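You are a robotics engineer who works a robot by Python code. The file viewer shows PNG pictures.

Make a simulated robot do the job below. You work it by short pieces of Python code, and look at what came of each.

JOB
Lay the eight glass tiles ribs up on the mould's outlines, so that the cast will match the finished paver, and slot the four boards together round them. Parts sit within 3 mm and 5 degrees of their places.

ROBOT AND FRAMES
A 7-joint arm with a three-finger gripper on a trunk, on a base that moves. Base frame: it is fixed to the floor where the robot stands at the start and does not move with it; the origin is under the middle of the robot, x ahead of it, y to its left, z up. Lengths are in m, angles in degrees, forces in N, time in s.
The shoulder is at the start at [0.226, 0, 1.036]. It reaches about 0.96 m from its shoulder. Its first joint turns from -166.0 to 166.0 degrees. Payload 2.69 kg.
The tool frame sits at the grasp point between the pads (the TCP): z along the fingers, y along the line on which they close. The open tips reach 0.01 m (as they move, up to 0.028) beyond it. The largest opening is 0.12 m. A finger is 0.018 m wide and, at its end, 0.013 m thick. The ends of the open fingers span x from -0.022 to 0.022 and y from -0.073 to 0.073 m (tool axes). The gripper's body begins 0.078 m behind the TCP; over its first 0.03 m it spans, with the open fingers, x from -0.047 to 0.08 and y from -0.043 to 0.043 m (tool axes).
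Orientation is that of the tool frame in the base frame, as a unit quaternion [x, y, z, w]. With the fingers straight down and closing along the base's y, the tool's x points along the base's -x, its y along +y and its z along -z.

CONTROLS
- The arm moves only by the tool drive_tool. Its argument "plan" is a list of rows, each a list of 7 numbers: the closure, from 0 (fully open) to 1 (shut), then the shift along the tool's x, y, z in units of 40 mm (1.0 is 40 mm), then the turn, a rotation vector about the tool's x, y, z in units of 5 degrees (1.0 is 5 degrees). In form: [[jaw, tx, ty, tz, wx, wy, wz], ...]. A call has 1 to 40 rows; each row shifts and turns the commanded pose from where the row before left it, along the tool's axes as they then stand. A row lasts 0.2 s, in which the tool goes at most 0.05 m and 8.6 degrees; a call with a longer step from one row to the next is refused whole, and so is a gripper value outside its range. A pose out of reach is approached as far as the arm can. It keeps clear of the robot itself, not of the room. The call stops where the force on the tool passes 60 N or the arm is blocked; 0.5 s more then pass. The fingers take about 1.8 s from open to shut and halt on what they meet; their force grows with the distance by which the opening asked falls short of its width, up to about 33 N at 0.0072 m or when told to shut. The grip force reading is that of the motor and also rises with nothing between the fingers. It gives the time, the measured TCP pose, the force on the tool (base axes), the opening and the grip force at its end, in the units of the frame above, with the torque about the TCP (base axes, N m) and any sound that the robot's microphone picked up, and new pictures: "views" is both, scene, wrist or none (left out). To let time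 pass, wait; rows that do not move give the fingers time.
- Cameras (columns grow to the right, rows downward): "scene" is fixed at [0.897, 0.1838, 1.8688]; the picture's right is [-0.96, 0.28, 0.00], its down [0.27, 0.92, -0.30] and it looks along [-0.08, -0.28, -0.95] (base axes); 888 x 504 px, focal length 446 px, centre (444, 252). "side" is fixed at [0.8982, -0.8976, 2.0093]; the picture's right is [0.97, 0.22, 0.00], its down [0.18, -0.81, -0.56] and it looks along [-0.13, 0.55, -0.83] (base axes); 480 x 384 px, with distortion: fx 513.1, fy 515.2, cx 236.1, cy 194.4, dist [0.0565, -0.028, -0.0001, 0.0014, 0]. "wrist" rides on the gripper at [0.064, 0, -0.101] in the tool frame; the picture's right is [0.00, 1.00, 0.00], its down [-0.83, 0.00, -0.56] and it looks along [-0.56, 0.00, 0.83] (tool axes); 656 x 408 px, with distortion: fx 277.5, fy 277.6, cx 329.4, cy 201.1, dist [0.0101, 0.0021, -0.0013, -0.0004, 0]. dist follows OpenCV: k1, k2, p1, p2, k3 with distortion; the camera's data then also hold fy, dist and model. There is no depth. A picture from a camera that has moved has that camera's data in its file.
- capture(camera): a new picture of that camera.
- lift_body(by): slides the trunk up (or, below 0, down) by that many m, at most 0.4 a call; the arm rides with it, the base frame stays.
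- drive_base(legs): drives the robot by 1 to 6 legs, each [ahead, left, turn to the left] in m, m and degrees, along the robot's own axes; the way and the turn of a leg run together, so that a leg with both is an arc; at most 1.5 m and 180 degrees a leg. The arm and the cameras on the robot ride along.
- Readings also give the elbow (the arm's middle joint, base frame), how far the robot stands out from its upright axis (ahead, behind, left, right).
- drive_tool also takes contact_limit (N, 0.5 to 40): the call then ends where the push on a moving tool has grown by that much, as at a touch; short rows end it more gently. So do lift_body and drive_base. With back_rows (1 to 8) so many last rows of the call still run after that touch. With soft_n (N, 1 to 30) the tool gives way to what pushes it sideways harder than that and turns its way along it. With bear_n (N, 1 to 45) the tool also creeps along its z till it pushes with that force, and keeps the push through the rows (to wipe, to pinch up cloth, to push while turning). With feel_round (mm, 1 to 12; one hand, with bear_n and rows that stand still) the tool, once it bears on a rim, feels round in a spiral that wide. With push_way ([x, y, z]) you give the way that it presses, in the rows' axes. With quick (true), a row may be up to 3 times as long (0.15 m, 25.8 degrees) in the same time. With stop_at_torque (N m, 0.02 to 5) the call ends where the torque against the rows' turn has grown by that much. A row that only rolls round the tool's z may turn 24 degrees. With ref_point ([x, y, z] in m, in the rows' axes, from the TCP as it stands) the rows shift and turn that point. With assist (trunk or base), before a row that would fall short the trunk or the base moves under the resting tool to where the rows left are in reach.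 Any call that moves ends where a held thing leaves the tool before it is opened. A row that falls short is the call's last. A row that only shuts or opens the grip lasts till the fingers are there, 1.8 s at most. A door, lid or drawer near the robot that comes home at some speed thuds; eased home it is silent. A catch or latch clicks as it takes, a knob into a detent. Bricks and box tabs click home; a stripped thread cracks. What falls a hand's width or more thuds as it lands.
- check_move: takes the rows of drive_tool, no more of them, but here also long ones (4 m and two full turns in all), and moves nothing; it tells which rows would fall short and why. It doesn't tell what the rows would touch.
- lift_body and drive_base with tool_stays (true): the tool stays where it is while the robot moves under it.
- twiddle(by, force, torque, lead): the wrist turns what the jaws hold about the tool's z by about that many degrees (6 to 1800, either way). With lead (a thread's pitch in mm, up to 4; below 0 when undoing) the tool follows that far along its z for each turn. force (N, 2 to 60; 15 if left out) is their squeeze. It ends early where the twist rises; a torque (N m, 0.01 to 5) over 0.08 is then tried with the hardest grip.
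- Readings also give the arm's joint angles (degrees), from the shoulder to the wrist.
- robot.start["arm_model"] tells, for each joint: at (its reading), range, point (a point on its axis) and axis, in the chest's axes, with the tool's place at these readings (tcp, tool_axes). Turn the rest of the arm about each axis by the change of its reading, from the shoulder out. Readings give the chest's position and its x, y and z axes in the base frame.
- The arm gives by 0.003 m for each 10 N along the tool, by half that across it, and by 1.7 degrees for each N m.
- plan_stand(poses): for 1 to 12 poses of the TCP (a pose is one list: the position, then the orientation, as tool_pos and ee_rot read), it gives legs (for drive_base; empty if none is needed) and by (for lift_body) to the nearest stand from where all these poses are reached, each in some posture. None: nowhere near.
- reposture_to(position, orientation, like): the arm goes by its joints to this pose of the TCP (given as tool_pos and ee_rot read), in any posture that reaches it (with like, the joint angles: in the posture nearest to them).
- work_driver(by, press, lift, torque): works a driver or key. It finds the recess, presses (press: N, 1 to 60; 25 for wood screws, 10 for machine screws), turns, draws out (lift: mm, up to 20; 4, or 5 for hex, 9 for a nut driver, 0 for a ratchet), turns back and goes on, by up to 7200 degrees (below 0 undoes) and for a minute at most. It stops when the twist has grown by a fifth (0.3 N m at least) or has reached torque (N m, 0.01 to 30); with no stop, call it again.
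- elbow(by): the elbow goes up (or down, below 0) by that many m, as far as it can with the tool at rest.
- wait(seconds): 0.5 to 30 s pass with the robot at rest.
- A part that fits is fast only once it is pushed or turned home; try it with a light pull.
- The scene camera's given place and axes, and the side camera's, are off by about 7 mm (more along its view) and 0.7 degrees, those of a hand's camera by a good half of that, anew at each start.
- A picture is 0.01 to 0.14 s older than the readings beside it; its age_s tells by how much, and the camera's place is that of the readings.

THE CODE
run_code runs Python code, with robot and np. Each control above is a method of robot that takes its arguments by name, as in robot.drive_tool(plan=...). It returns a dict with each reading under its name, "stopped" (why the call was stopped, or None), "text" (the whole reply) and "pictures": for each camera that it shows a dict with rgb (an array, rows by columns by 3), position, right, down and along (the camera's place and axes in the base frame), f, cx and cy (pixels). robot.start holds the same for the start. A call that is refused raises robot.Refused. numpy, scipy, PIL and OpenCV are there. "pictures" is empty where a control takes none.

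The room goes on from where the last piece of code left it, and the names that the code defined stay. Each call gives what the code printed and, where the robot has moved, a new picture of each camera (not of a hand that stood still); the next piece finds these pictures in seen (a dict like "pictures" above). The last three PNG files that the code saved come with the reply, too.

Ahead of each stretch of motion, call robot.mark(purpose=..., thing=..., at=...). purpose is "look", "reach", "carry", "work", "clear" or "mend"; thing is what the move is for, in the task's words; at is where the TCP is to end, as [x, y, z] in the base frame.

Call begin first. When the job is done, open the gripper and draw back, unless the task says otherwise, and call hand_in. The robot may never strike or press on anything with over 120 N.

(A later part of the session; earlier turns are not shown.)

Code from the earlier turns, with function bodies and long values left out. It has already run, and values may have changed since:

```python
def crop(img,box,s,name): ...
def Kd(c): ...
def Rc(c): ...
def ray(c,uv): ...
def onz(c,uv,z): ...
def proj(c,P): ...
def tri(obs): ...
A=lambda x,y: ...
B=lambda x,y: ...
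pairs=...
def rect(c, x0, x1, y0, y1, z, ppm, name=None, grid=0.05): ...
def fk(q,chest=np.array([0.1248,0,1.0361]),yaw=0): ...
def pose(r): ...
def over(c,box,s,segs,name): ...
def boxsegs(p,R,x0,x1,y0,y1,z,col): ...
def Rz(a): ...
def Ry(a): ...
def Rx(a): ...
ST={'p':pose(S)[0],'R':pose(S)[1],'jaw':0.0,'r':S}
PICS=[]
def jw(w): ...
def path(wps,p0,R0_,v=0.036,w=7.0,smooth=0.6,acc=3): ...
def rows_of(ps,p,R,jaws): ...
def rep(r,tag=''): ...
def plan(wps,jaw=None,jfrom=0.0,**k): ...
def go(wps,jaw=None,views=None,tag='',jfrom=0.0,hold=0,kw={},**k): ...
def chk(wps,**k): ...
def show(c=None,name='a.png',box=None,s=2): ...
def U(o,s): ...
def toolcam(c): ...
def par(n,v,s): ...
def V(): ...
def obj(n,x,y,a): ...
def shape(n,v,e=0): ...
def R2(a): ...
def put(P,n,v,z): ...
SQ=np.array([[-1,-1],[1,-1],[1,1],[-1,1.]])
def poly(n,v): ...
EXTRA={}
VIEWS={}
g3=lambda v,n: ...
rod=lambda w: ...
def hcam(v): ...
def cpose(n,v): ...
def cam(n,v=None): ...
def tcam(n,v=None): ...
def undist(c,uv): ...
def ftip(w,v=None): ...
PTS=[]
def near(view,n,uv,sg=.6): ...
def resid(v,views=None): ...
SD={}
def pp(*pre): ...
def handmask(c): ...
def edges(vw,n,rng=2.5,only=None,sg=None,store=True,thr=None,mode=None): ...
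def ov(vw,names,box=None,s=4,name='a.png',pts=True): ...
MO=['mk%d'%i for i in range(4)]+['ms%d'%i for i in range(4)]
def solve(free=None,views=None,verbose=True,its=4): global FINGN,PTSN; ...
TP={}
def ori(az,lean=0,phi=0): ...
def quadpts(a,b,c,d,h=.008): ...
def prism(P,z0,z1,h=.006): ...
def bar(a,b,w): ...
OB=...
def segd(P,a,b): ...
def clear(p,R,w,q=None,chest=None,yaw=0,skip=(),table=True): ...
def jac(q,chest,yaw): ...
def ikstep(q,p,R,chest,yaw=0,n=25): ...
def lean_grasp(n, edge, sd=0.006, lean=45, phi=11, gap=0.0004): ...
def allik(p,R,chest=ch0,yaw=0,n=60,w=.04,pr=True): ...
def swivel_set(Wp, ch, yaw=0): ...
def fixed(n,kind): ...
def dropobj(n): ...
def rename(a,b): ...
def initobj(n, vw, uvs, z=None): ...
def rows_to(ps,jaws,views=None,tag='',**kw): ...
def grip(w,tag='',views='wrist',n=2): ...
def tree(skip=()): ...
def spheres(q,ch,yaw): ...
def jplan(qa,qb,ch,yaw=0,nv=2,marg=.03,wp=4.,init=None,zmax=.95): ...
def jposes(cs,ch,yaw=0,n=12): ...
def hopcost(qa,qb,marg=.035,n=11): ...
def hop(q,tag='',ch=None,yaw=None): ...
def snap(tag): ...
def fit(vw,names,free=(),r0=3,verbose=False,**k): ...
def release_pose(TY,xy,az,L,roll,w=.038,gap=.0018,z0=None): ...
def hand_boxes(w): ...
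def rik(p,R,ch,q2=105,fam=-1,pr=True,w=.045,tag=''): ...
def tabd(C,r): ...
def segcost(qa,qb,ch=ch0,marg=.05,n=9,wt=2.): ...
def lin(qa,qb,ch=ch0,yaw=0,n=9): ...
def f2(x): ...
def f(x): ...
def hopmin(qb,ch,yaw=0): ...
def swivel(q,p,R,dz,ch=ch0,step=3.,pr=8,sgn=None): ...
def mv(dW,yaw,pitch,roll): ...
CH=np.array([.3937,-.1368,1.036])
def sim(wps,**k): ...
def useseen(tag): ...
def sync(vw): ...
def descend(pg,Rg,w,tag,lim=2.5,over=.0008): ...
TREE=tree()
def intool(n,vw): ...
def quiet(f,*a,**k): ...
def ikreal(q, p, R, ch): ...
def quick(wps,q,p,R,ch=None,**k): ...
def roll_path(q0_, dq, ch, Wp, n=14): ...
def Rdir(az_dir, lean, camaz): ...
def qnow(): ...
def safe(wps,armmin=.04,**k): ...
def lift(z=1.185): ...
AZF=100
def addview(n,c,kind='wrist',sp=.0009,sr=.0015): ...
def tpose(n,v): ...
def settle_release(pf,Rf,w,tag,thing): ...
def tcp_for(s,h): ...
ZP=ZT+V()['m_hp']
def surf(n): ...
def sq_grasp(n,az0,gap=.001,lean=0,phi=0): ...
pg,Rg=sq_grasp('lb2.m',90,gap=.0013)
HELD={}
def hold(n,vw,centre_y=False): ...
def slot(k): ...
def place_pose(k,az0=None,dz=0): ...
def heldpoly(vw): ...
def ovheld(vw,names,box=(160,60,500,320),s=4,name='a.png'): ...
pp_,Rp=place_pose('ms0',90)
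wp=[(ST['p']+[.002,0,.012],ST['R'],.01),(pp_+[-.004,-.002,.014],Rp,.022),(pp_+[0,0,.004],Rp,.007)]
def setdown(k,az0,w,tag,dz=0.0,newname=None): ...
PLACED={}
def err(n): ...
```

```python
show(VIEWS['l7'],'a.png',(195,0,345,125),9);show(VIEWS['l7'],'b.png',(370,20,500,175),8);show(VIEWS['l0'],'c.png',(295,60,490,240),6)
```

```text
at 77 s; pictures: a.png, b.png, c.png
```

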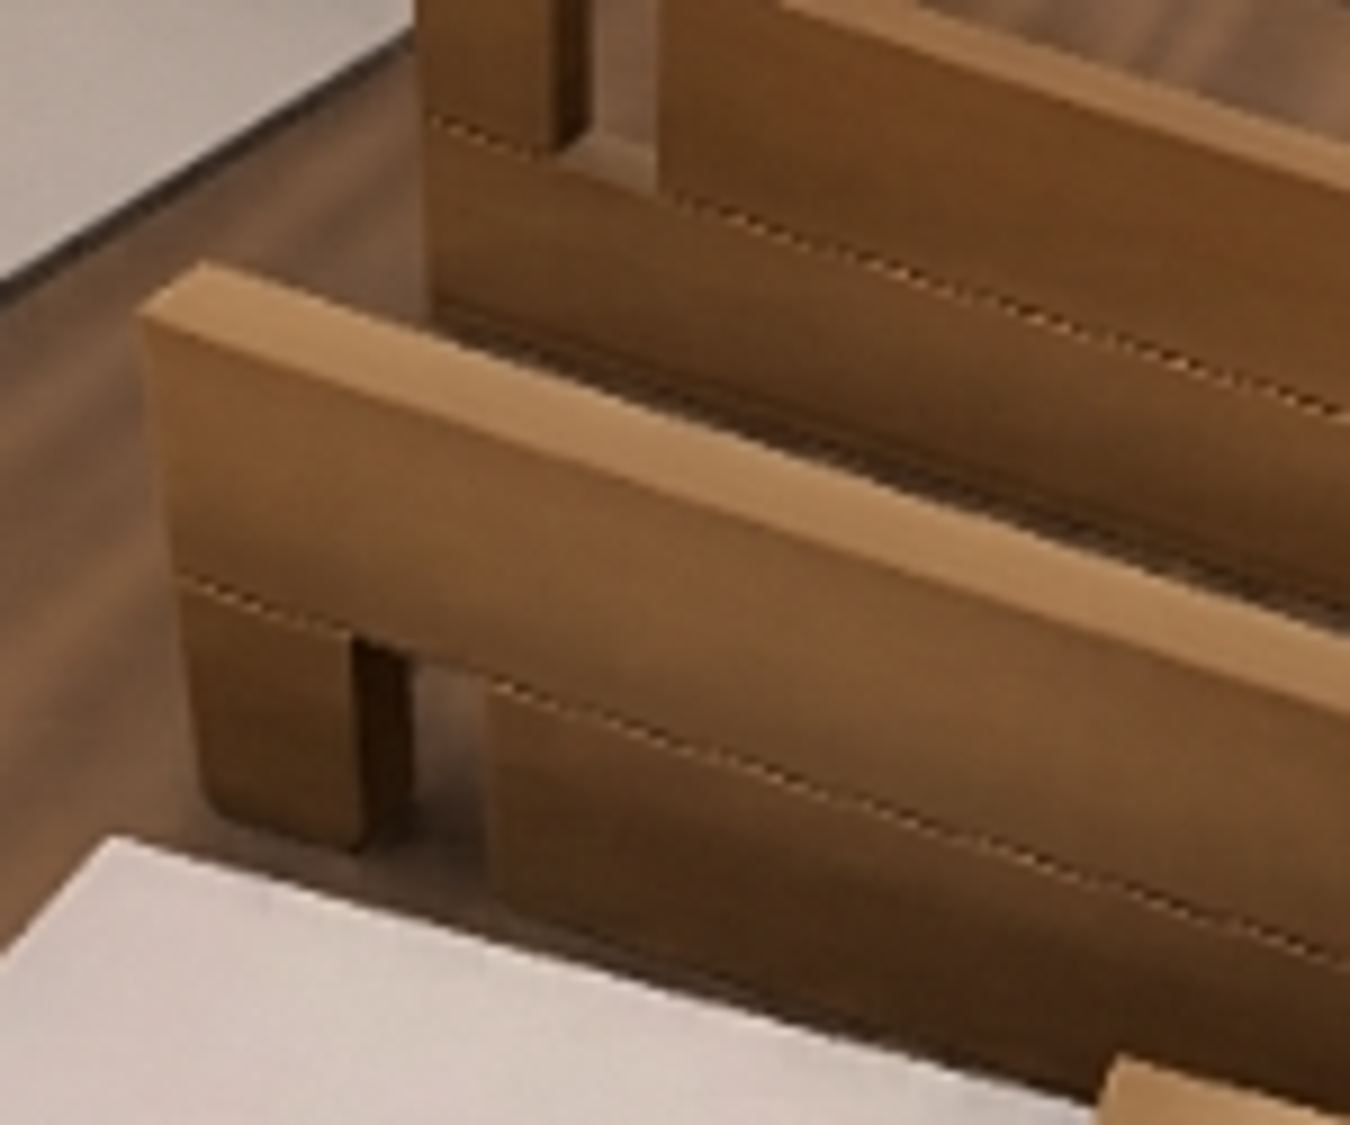

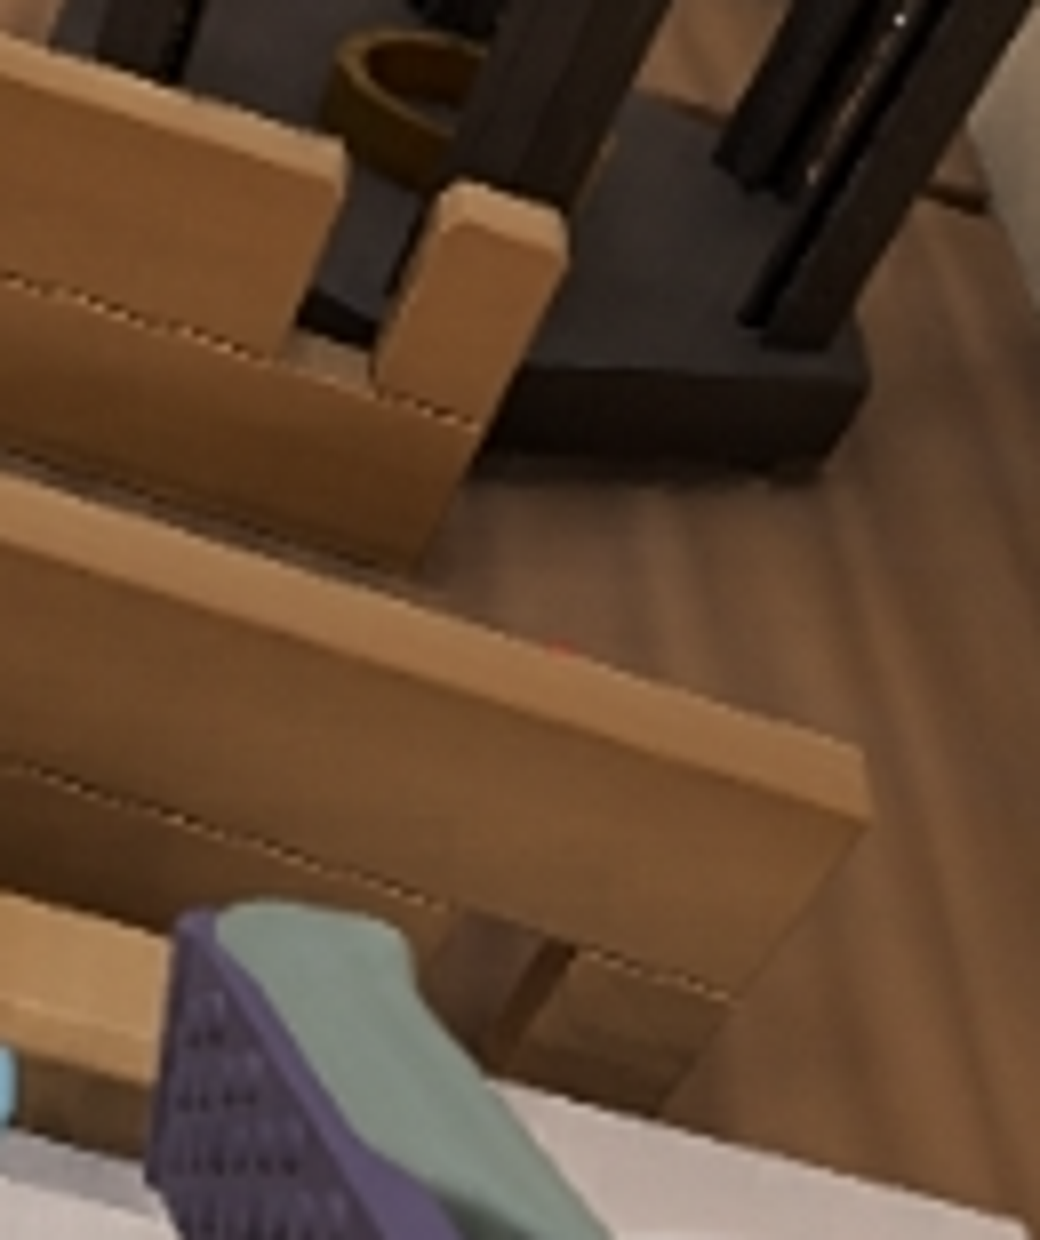

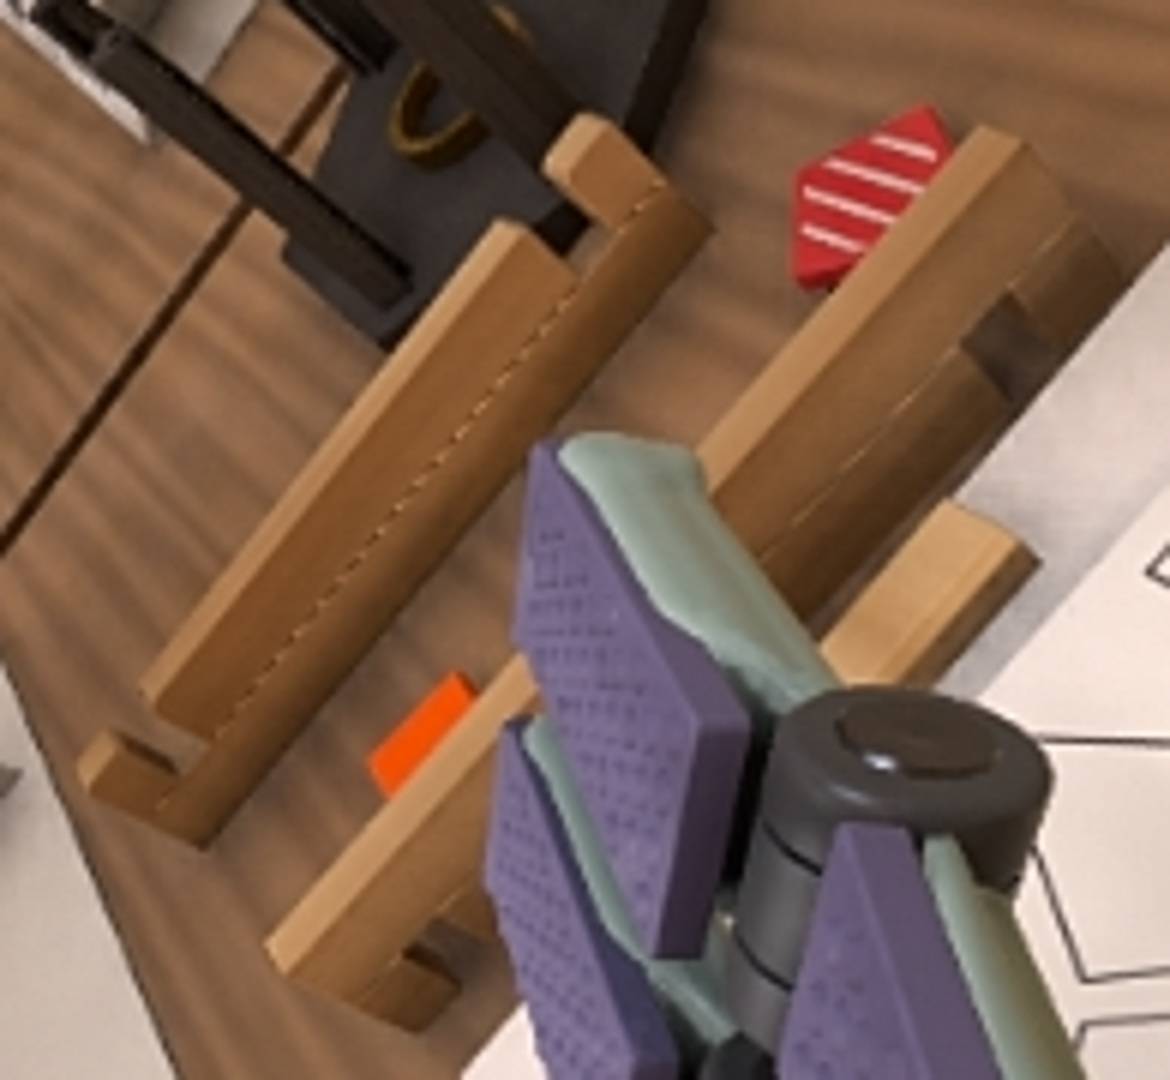

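```python
par('bd_l',.108,.003);par('bd_t',.006,.002);par('bd_h',.044,.003);par('bd_no',.091,.003);par('bd_ni',.077,.003);par('bd_nz',.022,.002);par('bd_nu',.022,.002)
UP={'b1':False,'b2':True,'b3':False,'b4':True}
for i in'1234':
    a,b=TP['b%sa'%i],TP['b%sb'%i];obj('b'+i,(a[0]+b[0])/2,(a[1]+b[1])/2,np.degrees(np.arctan2(b[1]-a[1],b[0]-a[0])))
def bz(n,v): return v['zt']+(v['m_hb'] if n.endswith('.m') else 0)
def bpts(n):
    def f(v):
        o=[]
        for u in(-v['bd_l'],-v['bd_no'],-v['bd_ni'],v['bd_ni'],v['bd_no'],v['bd_l']):
            for w in(-v['bd_t'],0,v['bd_t']):
                for z in(0,v['bd_nu'] if UP[n[:2]] else v['bd_nz'],v['bd_h']): o.append([u,w,z])
        o=np.array(o);P=put(o[:,:2],n,v,0);P[:,2]=o[:,2]+bz(n,v);return P
    return f
def btop(n):
    def f(v):
        l=v['bd_l'] if not UP[n[:2]] else v['bd_ni']-.002
        return put(SQ*[l,v['bd_t']],n,v,bz(n,v)+v['bd_h'])
    return f
def regboard(n): EXTRA[n+'P']=bpts(n);EXTRA[n]=btop(n)
for i in'1234': regboard('b'+i)
def bp(vw,n,iu,iw,iz,uv,sg=.6): PTS.append((vw,n+'P',iu*9+iw*3+iz,np.array(uv),sg))
Ua,Ub,Uc=U((195,0),9),U((370,20),8),U((295,60),6)
for a in[(0,0,2,Ua(140,311)),(0,2,2,Ua(205,260)),(0,0,1,Ua(177,575)),(1,0,1,Ua(353,638)),(2,0,1,Ua(490,683)),(5,2,2,Ub(861,751)),(5,0,2,Ub(873,820)),(5,0,1,Ub(738,1002)),(4,0,1,Ub(575,950)),(3,0,1,Ub(457,910))]: bp('l7','b3',*a)
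for a in[(0,2,2,Uc(265,944)),(0,0,2,Uc(288,973)),(5,2,2,Uc(982,124)),(5,0,2,Uc(1026,141)),(3,0,1,Uc(958,345)),(4,0,1,Uc(1012,290)),(1,0,1,Uc(402,955)),(2,0,1,Uc(438,914))]: bp('l0','b3',*a)
for a in[(0,0,1,Ua(420,117)),(1,0,1,Ua(553,155)),(2,0,1,Ua(657,190)),(0,0,0,Ua(430,305)),(3,0,1,Ub(272,362)),(4,0,1,Ub(372,392)),(5,0,1,Ub(485,424)),(5,0,0,Ub(417,568))]: bp('l7','b4',*a)
for a in[(0,0,0,Uc(206,848)),(0,0,1,Uc(152,818)),(5,0,0,Uc(714,228)),(5,0,1,Uc(668,181)),(3,0,1,Uc(582,278)),(4,0,1,Uc(620,233)),(2,0,1,Uc(212,742)),(1,0,1,Uc(180,776))]: bp('l0','b4',*a)
for i in'1234':
    for s,iu in(('a',0),('b',5)):
        bp('sc','b'+i,iu,1,2,pairs['b'+i+s][0]);bp('sd','b'+i,iu,1,2,pairs['b'+i+s][1])
near('l0','or2',[Uc(371,767),Uc(457,673)]);near('l0','red',[Uc(928,104),Uc(798,175)])
solve(['bd','b1','b2','b3','b4','or2','red']);pp('bd','b1','b2','b3','b4','or2','red')
def setboards(names=('b1','b2','b3','b4')):
    global TREE
    v=V()
    for n in names: OB[n[:2]]=prism(put(SQ*[v['bd_l'],v['bd_t']],n,v,0),bz(n,v),bz(n,v)+v['bd_h'],.003)
    TREE=tree()
setboards()
def parts(pg,Rg,w,ks):
    for k in ks:
        Qp=(OB[k]-pg)@Rg;print('   ',k,[round(float(np.linalg.norm(np.maximum(0,np.maximum(lo-Qp,Qp-hi)),axis=1).min())*1e3) for lo,hi in hand_boxes(w)])
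for e_,lean in[(0,38),(0,44),(1,38),(3,30),(3,38)]:
    pg,Rg,az,wg=lean_grasp('or2',e_,sd=.007,lean=lean,phi=lean/4);parts(pg,Rg,.039,['b3','b4']);rik(pg,Rg,CH,fam=1,w=.039)
```

```text
rms 0.53 med 0.24 5357
bd_l=0.1078(0.0002)  bd_t=0.0060(0.0003)  bd_h=0.0445(0.0003)  bd_no=0.0910(0.0003)  bd_ni=0.0776(0.0003)  bd_nz=0.0216(0.0004)  bd_nu=0.0214(0.0003)
b1_x=0.7313(0.0008)  b1_y=-0.4986(0.0008)  b1_a=8.4122(0.4355)
b2_x=0.9976(0.0008)  b2_y=-0.3643(0.0009)  b2_a=-6.2789(0.4739)
b3_x=0.9596(0.0001)  b3_y=0.1627(0.0004)  b3_a=-4.6916(0.1323)
b4_x=0.9403(0.0002)  b4_y=0.2784(0.0005)  b4_a=-3.9632(0.2180)
or2_x=0.9022(0.0005)  or2_y=0.2164(0.0006)  or2_a=-10.5432(1.4155)
red_x=1.0642(0.0005)  red_y=0.2216(0.0006)  red_a=-90.9600(1.2131)
az -10.5 width 0.0334 single corner h 0.0028 outer 0.0006
    b3 [64, 66, 66, 10, 6, 10, 41, 62, 25]
    b4 [18, 12, 15, 68, 68, 69, 29, 54, 47]
 [  -8.   99. -116.   54.  -35.   98.   69.] cost 0.0002 {'b3': 0.006, 'b4': 0.012}
az -10.5 width 0.0334 single corner h 0.0029 outer 0.0004
    b3 [64, 67, 66, 10, 6, 10, 34, 58, 22]
    b4 [17, 11, 14, 67, 67, 68, 21, 48, 45]
 [ -14.   99. -127.   44.  -23.  103.   63.] cost 0.0002 {'wall': 0.029, 'b3': 0.006, 'b4': 0.011}
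az 79.5 width 0.0334 single corner h 0.0028 outer 0.0006
    b3 [31, 52, 62, 15, 39, 53, 104, 100, 135]
    b4 [30, 18, 14, 26, 15, 12, 29, 45, 42]
 [ -25.  104. -121.   63.  -70.  108.    3.] cost 0.0000 {'arm-sign': 0.011, 'b3': 0.015, 'b4': 0.012}
az -100.5 width 0.0334 single corner h 0.0025 outer 0.0008
    b3 [21, 11, 12, 15, 7, 8, 41, 53, 54]
    b4 [44, 62, 70, 27, 45, 57, 107, 101, 140]
 [  20.  116. -114.  109.  -58.   32.  172.] cost 0.0005 {'b3': 0.007, 'b4': 0.027}
az -100.5 width 0.0334 single corner h 0.0028 outer 0.0006
    b3 [15, 3, 3, 10, 0, 0, 38, 46, 52]
    b4 [47, 68, 78, 31, 54, 66, 117, 112, 150]
 [  27.  109. -110.  112.  -63.   28.  172.] cost 0.0001 {'mould': 0.025, 'b3': 0.0}
at 77 s; pictures: none, as the robot has not moved
```

```python
def addtile(n): 
    global TREE
    OB['T'+n]=prism(poly(n,V()),surf(n),surf(n)+.0068,.002)
addtile('lb2.m')
def sim2(wps,w,lim=.03,skip=(),**k):
    q=qnow();m={};ps=path(wps,ST['p'],ST['R'],**k);em=0;ez=9
    for i,(p,R) in enumerate(ps):
        q,e=ikreal(q,p,R,CH);em=max(em,e);ez=min(ez,fk(q,CH)[2][3][2])
        for a,b in clear(p,R,w,q,CH,0,skip).items():
            if b<m.get(a,(9,))[0]: m[a]=(round(float(b),3),i)
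    print('n',len(ps),'err %.4f'%em,'q',q.round(0),'min elb z %.3f'%ez,{a:b for a,b in m.items() if b[0]<lim or(a[:3]=='arm' and b[0]<.07)})
    return em<1e-3 and min(b[0] for a,b in m.items() if a[:3]=='arm')>.035
sync('l12');pg,Rg,az,wg=lean_grasp('or2',0,sd=.008,lean=44,phi=11)
wp=[(ST['p']+[0,0,.03],ST['R'],.018),(np.array([.98,.14,.895]),ori(45,12,3)),(pg+[.006,0,.068],ori(az,40,10)),(pg+[0,0,.05],Rg,.012)]
ok=sim2(wp,.044);chk(wp)
sim2(wp+[(pg,Rg,.01)],.039)
```

```text
az -10.5 width 0.0334 single corner h 0.0029 outer 0.0004
n 22 err 0.0000 q [ -11.  100. -115.   46.  -29.  107.   69.] min elb z 1.082 {'arm-sign': (0.069, 21), 'mould': (0.009, 0), 'arm-wall': (0.04, 21), 'b3': (0.012, 21), 'b4': (0.021, 21), 'cleat': (0.006, 0), 'Tlb2.m': (0.005, 0)}
22 every row is in reach
n 27 err 0.0000 q [ -12.   96. -118.   45.  -30.  104.   67.] min elb z 1.057 {'arm-sign': (0.062, 26), 'mould': (0.009, 0), 'arm-lantern': (0.064, 26), 'arm-wall': (0.04, 21), 'b3': (0.006, 24), 'b4': (0.011, 26), 'cleat': (0.008, 0), 'Tlb2.m': (0.003, 0)}
at 77 s; pictures: scene, wrist, side
```

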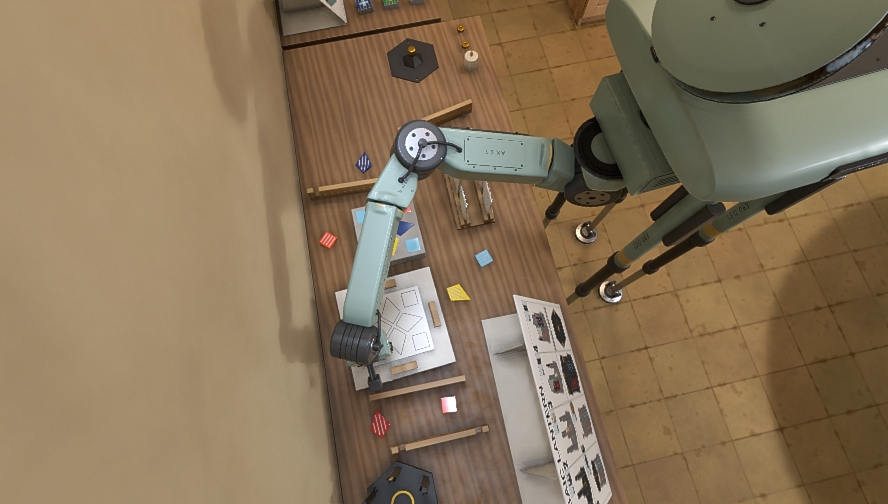

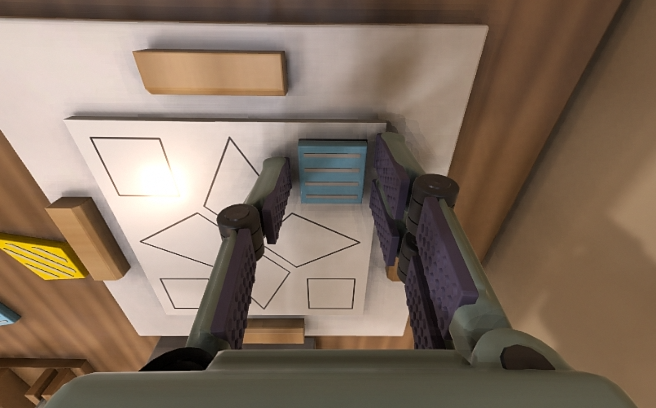

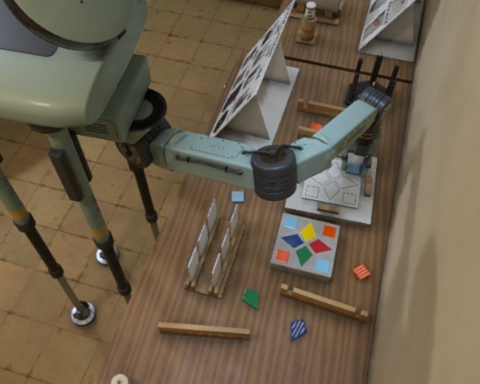

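```python
robot.mark(purpose='reach',thing='orange glass tile',at=pg.tolist())
r=go(wp,jaw=jw(.040),jfrom=.3,views='wrist',tag='o1');addview('o1',PICS[-1])
fit('o1',['or2','b3','b4'],['or2'],r0=4);pp('or2','o1');ov('o1',['or2','b3','b4','base'],box=(0,0,656,408),s=2)
```

```text
o1 t 81.8 stop None p [0.915  0.2221 0.8623] err mm [-0.6  0.5 -0.1] deg [-0.   0.1  0.1] F [0.5, 0.3, 0.3] w 0.04 f 0.1 q [-9.6, 97.6, -109.3, 46.5, -34.5, 108.8, 71.9] elb [0.8413, -0.0428, 1.0696] {}
o1 {'or2': 55, 'b3': 0, 'b4': 25} pose-cmd mm [ 1.2 -0.1 -0.8]
or2_x=0.9029(0.0004)  or2_y=0.2165(0.0002)  or2_a=-9.7142(0.3259)
o1_tx=-0.0005(0.0005)  o1_rx=-0.0015(0.0014)  o1_ty=-0.0000(0.0003)  o1_ry=-0.0004(0.0012)  o1_tz=-0.0008(0.0002)  o1_rz=-0.0001(0.0013)
at 82 s; pictures: scene, wrist, side, a.png
```

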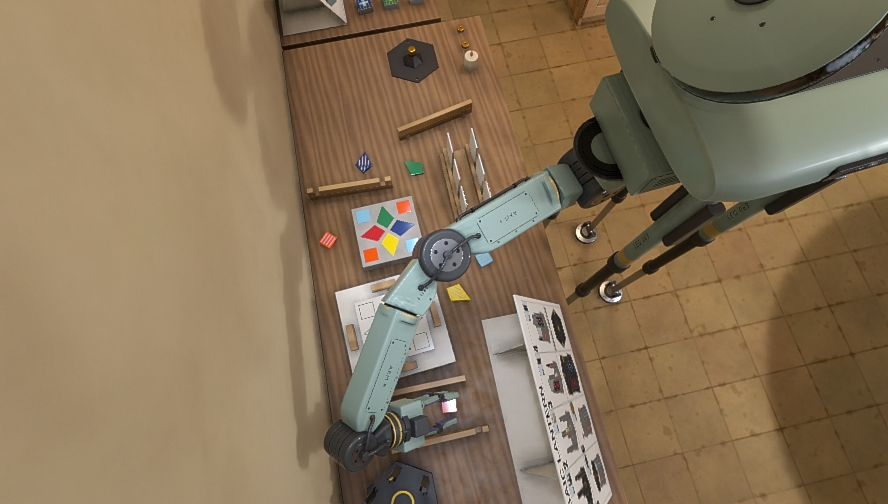

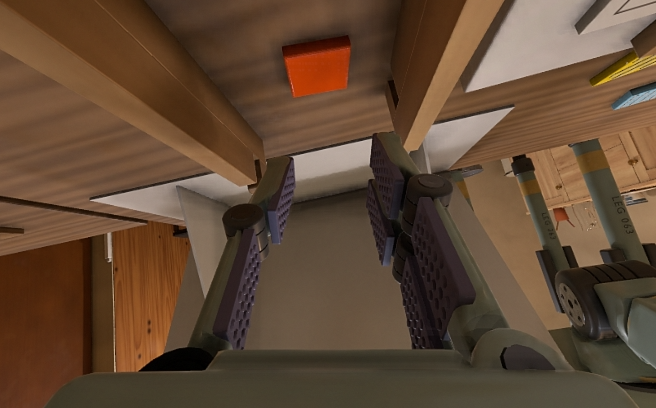

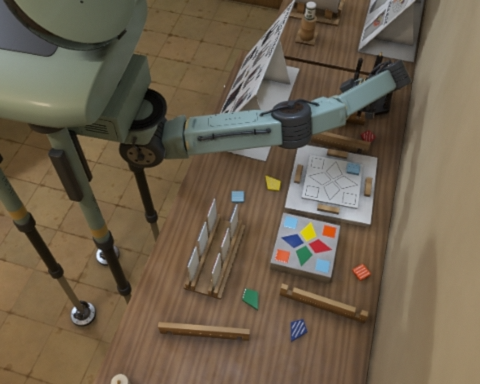

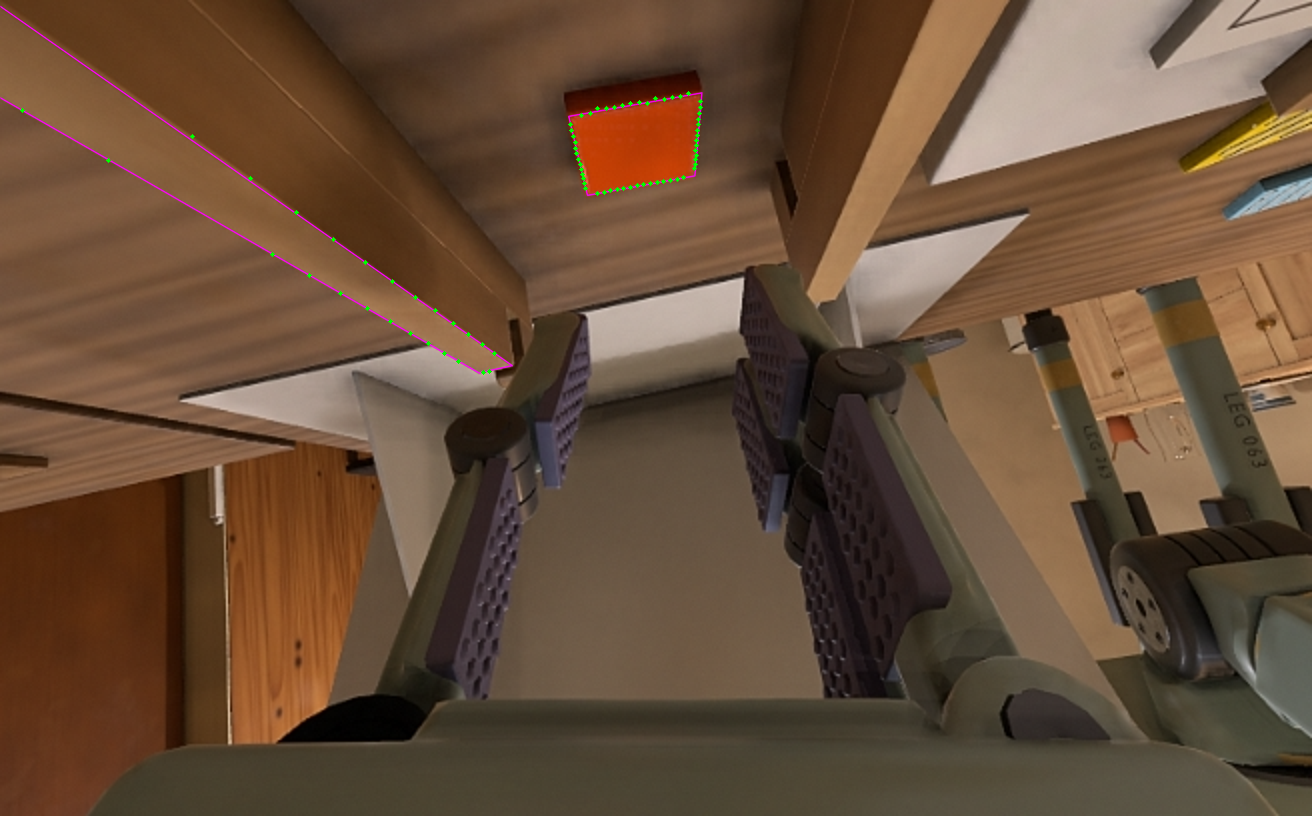

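```python
sync('o1');pg,Rg,az,wg=lean_grasp('or2',0,sd=.008,lean=44,phi=11)
r=descend(pg,Rg,.040,'o2',over=.0006);print(pose(r)[0]-pg)
if abs(pose(r)[0][2]-pg[2])<.003:
    r=grip(.030,'o3');addview('o3',PICS[-1]);fit('o3',['b4']);show(box=(220,100,440,280),s=6)
```

```text
az -9.7 width 0.0334 single corner h 0.0029 outer 0.0004
o2 t 84.8 stop None p [0.9136 0.2207 0.8114] err mm [-2.7 -1.2 -0.4] deg [-0.1  0.  -0.1] F [-0.2, -1.1, -0.1] w 0.04 f 0.1 q [-10.4, 93.6, -110.7, 45.3, -37.1, 106.3, 69.2] elb [0.8429, -0.0415, 1.0401] {}
[-0.0027 -0.0012 -0.001 ]
o3 t 85.6 stop None p [0.9137 0.2207 0.8114] err mm [-2.6 -1.2 -0.4] deg [-0.1  0.  -0.1] F [-0.2, -0.5, 0.1] w 0.034 f 12.3 q [-10.4, 93.6, -110.7, 45.3, -37.1, 106.3, 69.2] elb [0.8429, -0.0415, 1.0401] {}
o3 {'b4': 12} pose-cmd mm [-0.7 -1.2  0.3]
at 86 s; pictures: scene, wrist, side, a.png
```

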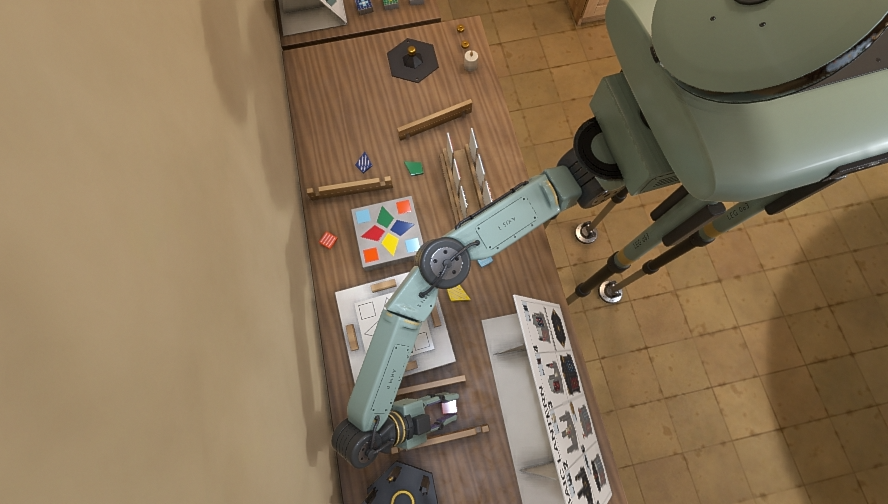

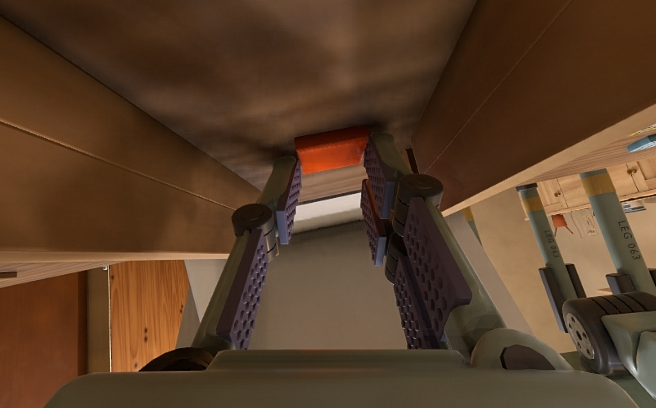

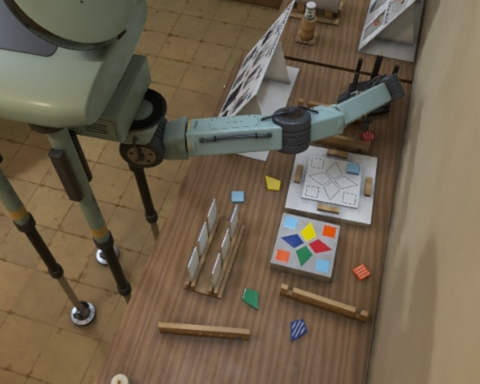

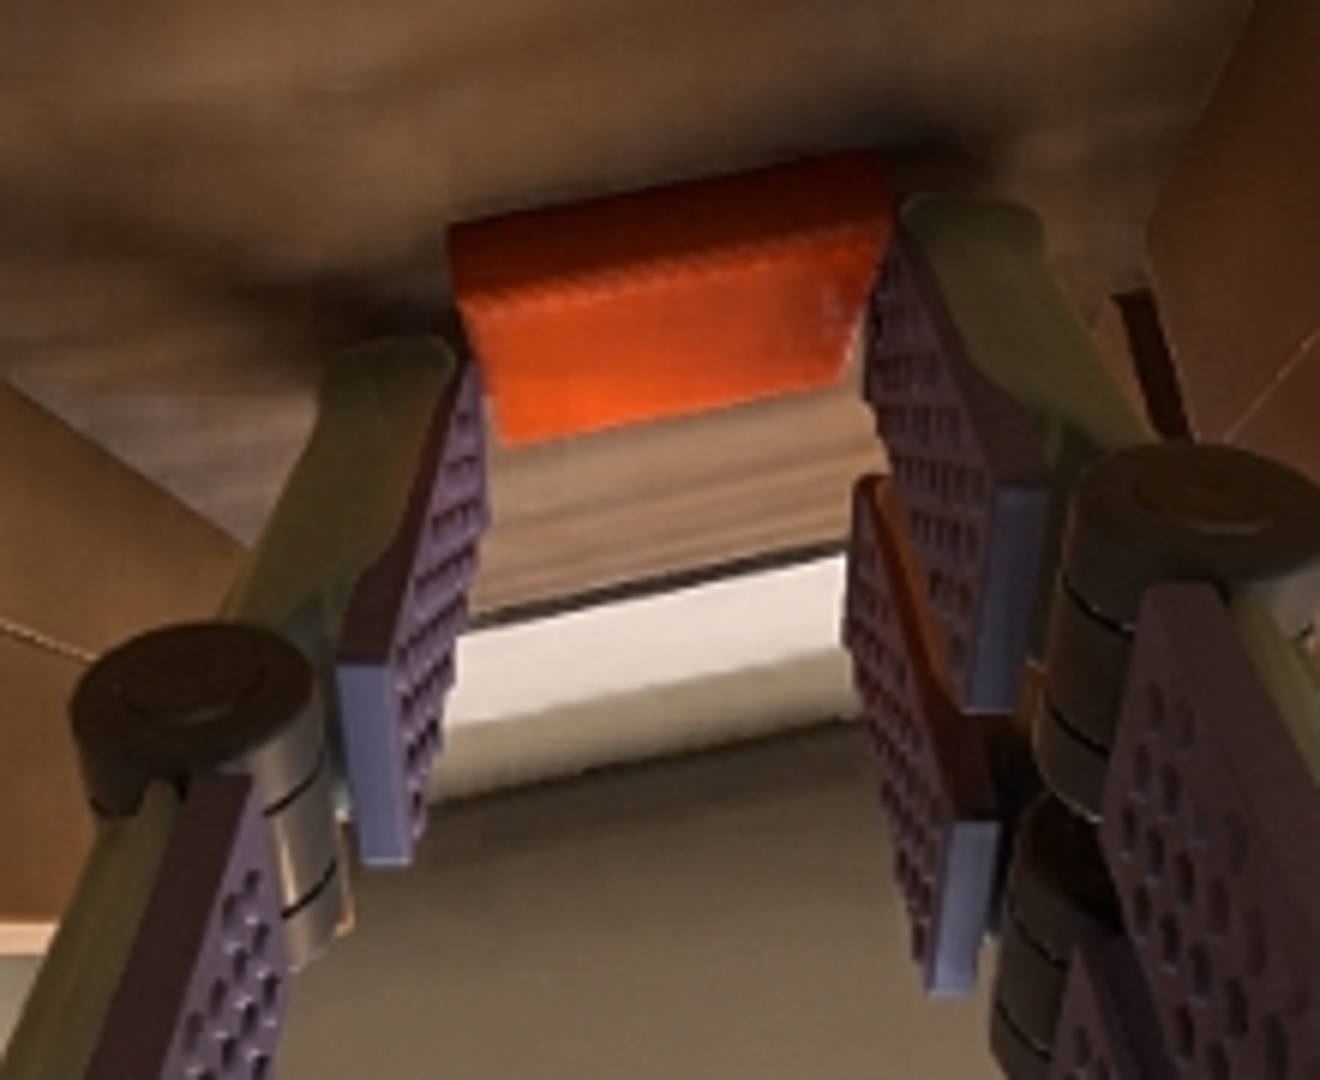

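```python
TY=intool('or2','o3');rename('or2','or2.0')
pf,Rf=release_pose(TY,[.955,.025],AZF,73,-11,w=.034,gap=.0035,z0=ZP)
p0=ST['p']
def staged(stages,zl=1.185,w=.035):
    q,p,R=qnow(),ST['p'],ST['R']
    for w_ in stages:
        m={}
        for pp2,RR in path(w_,p,R):
            for a,b in clear(pp2,RR,w).items(): m[a]=min(m.get(a,9),round(float(b),3))
        q,p,R,i=quick(w_,q,p,R);print(i,q.round(0),{a:b for a,b in m.items() if b<.025});q=quiet(swivel,q,p,R,zl-fk(q,CH)[2][3][2],CH,pr=0) if fk(q,CH)[2][3][2]<zl-.025 else q
for la,lb in[(-12,-47),(-20,-52)]:
    wa=[(p0+[0,0,.06],ST['R'],.02),(np.array([.925,.15,.905]),ori(25,22,5)),(np.array([.94,.04,.89]),ori(AZF-8,la))]
    wb=[(np.array([.95,.022,.875]),Rz(AZF)@Rx(-6)@ori(0,lb))]
    wc=[(pf+[0,-.002,.025],Rf),(pf+[0,0,.008],Rf,.012)]
    staged([wa,wb,wc])
```

```text
hand [ 3.5  7.3  9.2  5.4  3.8 10.6 20.6 37. ] tile [20.4 49.5 40.4 11.2 22.9 52.1 42.9 13.8] face normal [ 0.42 -0.81 -0.4 ] angle 114.0
{'n': 22, 'arm': 0.065, 'elbz': 1.047, 'err': 0.0, 'lim': 6} [ 40. 103. -87. 109. -72.  78. -23.] {'b3': 0.009, 'b4': 0.013}
{'n': 8, 'arm': 0.06, 'elbz': 1.03, 'err': 0.0, 'lim': 10} [ 57.  89. -89. 110. -56.  57. -60.] {}
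{'n': 8, 'arm': 0.052, 'elbz': 1.021, 'err': 0.0, 'lim': 9} [  57.   89. -108.  102.  -11.   48. -111.] {'mould': 0.012, 'cleat': 0.01}
{'n': 23, 'arm': 0.065, 'elbz': 1.047, 'err': 0.0, 'lim': 6} [ 44.  99. -85. 111. -71.  73. -26.] {'b3': 0.009, 'b4': 0.013}
{'n': 7, 'arm': 0.053, 'elbz': 1.022, 'err': 0.0, 'lim': 11} [ 58.  88. -91. 109. -50.  55. -65.] {}
{'n': 7, 'arm': 0.066, 'elbz': 1.049, 'err': 0.0, 'lim': 9} [  55.   94. -112.  102.   -3.   48. -117.] {'mould': 0.012, 'cleat': 0.01}
at 86 s; pictures: none, as the robot has not moved
```

```python
def flipcarry(wa,wb,wc,tag,thing,names):
    robot.mark(purpose='carry',thing=thing,at=pf.tolist())
    r=go(wa,tag=tag+'a');ok=not r['stopped'] and r['finger_force']>8
    if ok: lift(1.19);ok=safe(wb)
    if ok: r=go(wb,tag=tag+'b');ok=not r['stopped']
    if ok: lift(1.19);ok=safe(wc)
    if ok:
        r=go(wc,views='wrist',tag=tag);addview(tag,PICS[-1]);fit(tag,names,r0=4);ov(tag,MO+['pad','base'],box=(0,0,656,408),s=2)
    return ok
flipcarry(wa,wb,wc,'o4','orange glass tile',['mk0','mk2','ms1','ms2','mk3'])
```

```text
o4a t 90.5 stop None p [0.938  0.0394 0.8902] err mm [-2.  -0.6  0.2] deg [-0.   0.2 -0.1] F [0.6, -1.0, -0.5] w 0.034 f 12.4 q [44.1, 96.8, -82.9, 111.3, -72.6, 76.0, -24.6] elb [0.7751, -0.3572, 1.0785] {}
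elb t 91.7 stop None p [0.938  0.0397 0.8902] err mm [-2.  -0.3  0.2] deg [-0.1  0.3 -0.2] F [0.4, -0.2, -0.5] w 0.034 f 12.9 q [44.3, 116.5, -96.0, 111.2, -55.3, 58.7, -33.7] elb [0.7486, -0.3368, 1.1895] {}
  pred {'n': 7, 'arm': 0.056, 'elbz': 1.025, 'err': 0.0, 'lim': 10} [ 58.  88. -91. 109. -50.  55. -66.]
o4b t 93.5 stop None p [0.9467 0.0215 0.8753] err mm [-3.3 -0.5  0.3] deg [-0.1 -0.   0.1] F [-0.9, 0.0, -0.4] w 0.034 f 12.6 q [58.4, 86.3, -89.3, 110.0, -52.5, 56.6, -63.4] elb [0.7147, -0.4225, 1.0108] {}
elb t 95.0 stop None p [0.9467 0.0219 0.8748] err mm [-3.3 -0.1 -0.2] deg [-0.1 -0.  -0.1] F [0.4, 0.4, -0.7] w 0.034 f 13.2 q [51.8, 118.0, -114.1, 110.0, -3.2, 40.7, -101.4] elb [0.7212, -0.3712, 1.1891] {}
  pred {'n': 7, 'arm': 0.066, 'elbz': 1.052, 'err': 0.0, 'lim': 9} [  55.   95. -113.  102.   -2.   48. -118.]
o4 t 96.8 stop None p [0.9522 0.0243 0.8421] err mm [-2.8 -0.7  0.1] deg [-0.   0.  -0.3] F [0.2, -0.2, -1.4] w 0.034 f 12.2 q [56.7, 92.4, -110.3, 103.0, -6.6, 47.5, -114.0] elb [0.7216, -0.4173, 1.0347] {}
o4 {'mk0': 0, 'mk2': 31, 'ms1': 12, 'ms2': 0, 'mk3': 22} pose-cmd mm [-0.7 -1.7 -0.2]
at 97 s; pictures: scene, wrist, side, a.png
```

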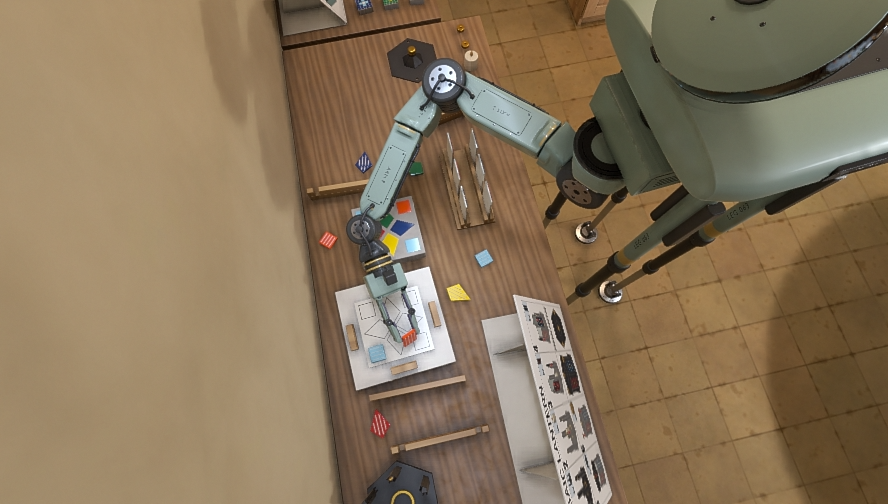

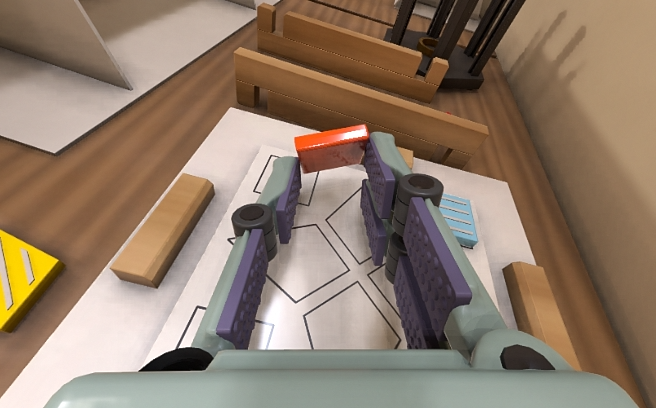

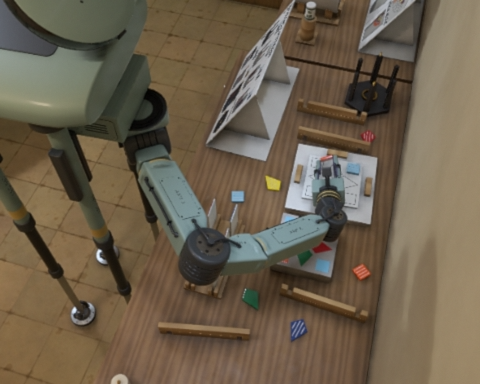

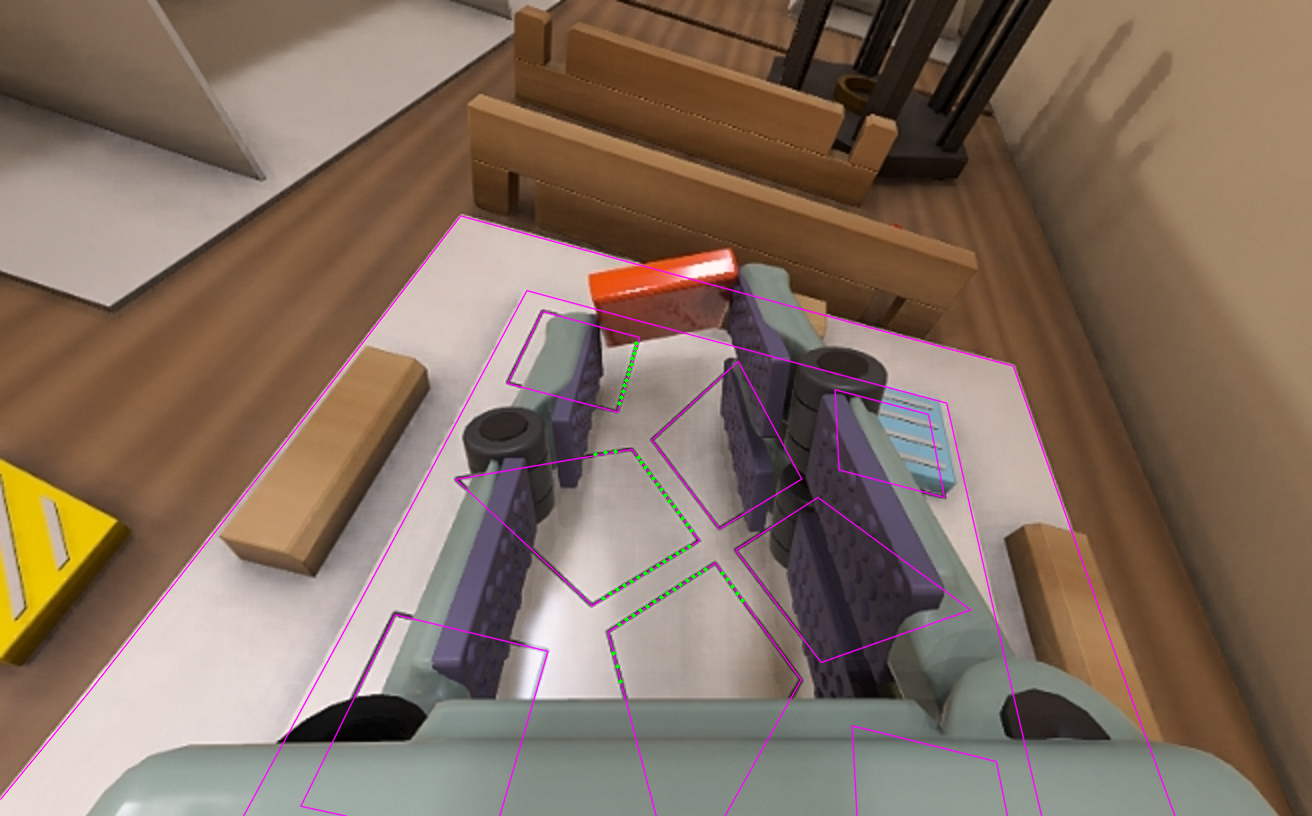

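```python
sync('o4');r=settle_release(pf,Rf,.058,'o5','orange glass tile');show()
```

```text
o5a t 97.8 stop None p [0.9526 0.0236 0.8342] err mm [-1.7  0.3  0.2] deg [-0.   0.1 -0.2] F [-0.4, 0.1, -0.8] w 0.034 f 12.9 q [56.6, 91.6, -110.8, 102.6, -7.1, 47.5, -114.4] elb [0.7224, -0.4176, 1.0295] {}
o5 t 98.8 stop None p [0.9527 0.0236 0.8342] err mm [-1.6  0.3  0.2] deg [-0.1  0.  -0.3] F [0.2, 0.2, -0.1] w 0.0582 f 0.1 q [56.6, 91.6, -110.8, 102.6, -7.1, 47.5, -114.4] elb [0.7224, -0.4176, 1.0295] {}
at 99 s; pictures: scene, wrist, side, a.png
```

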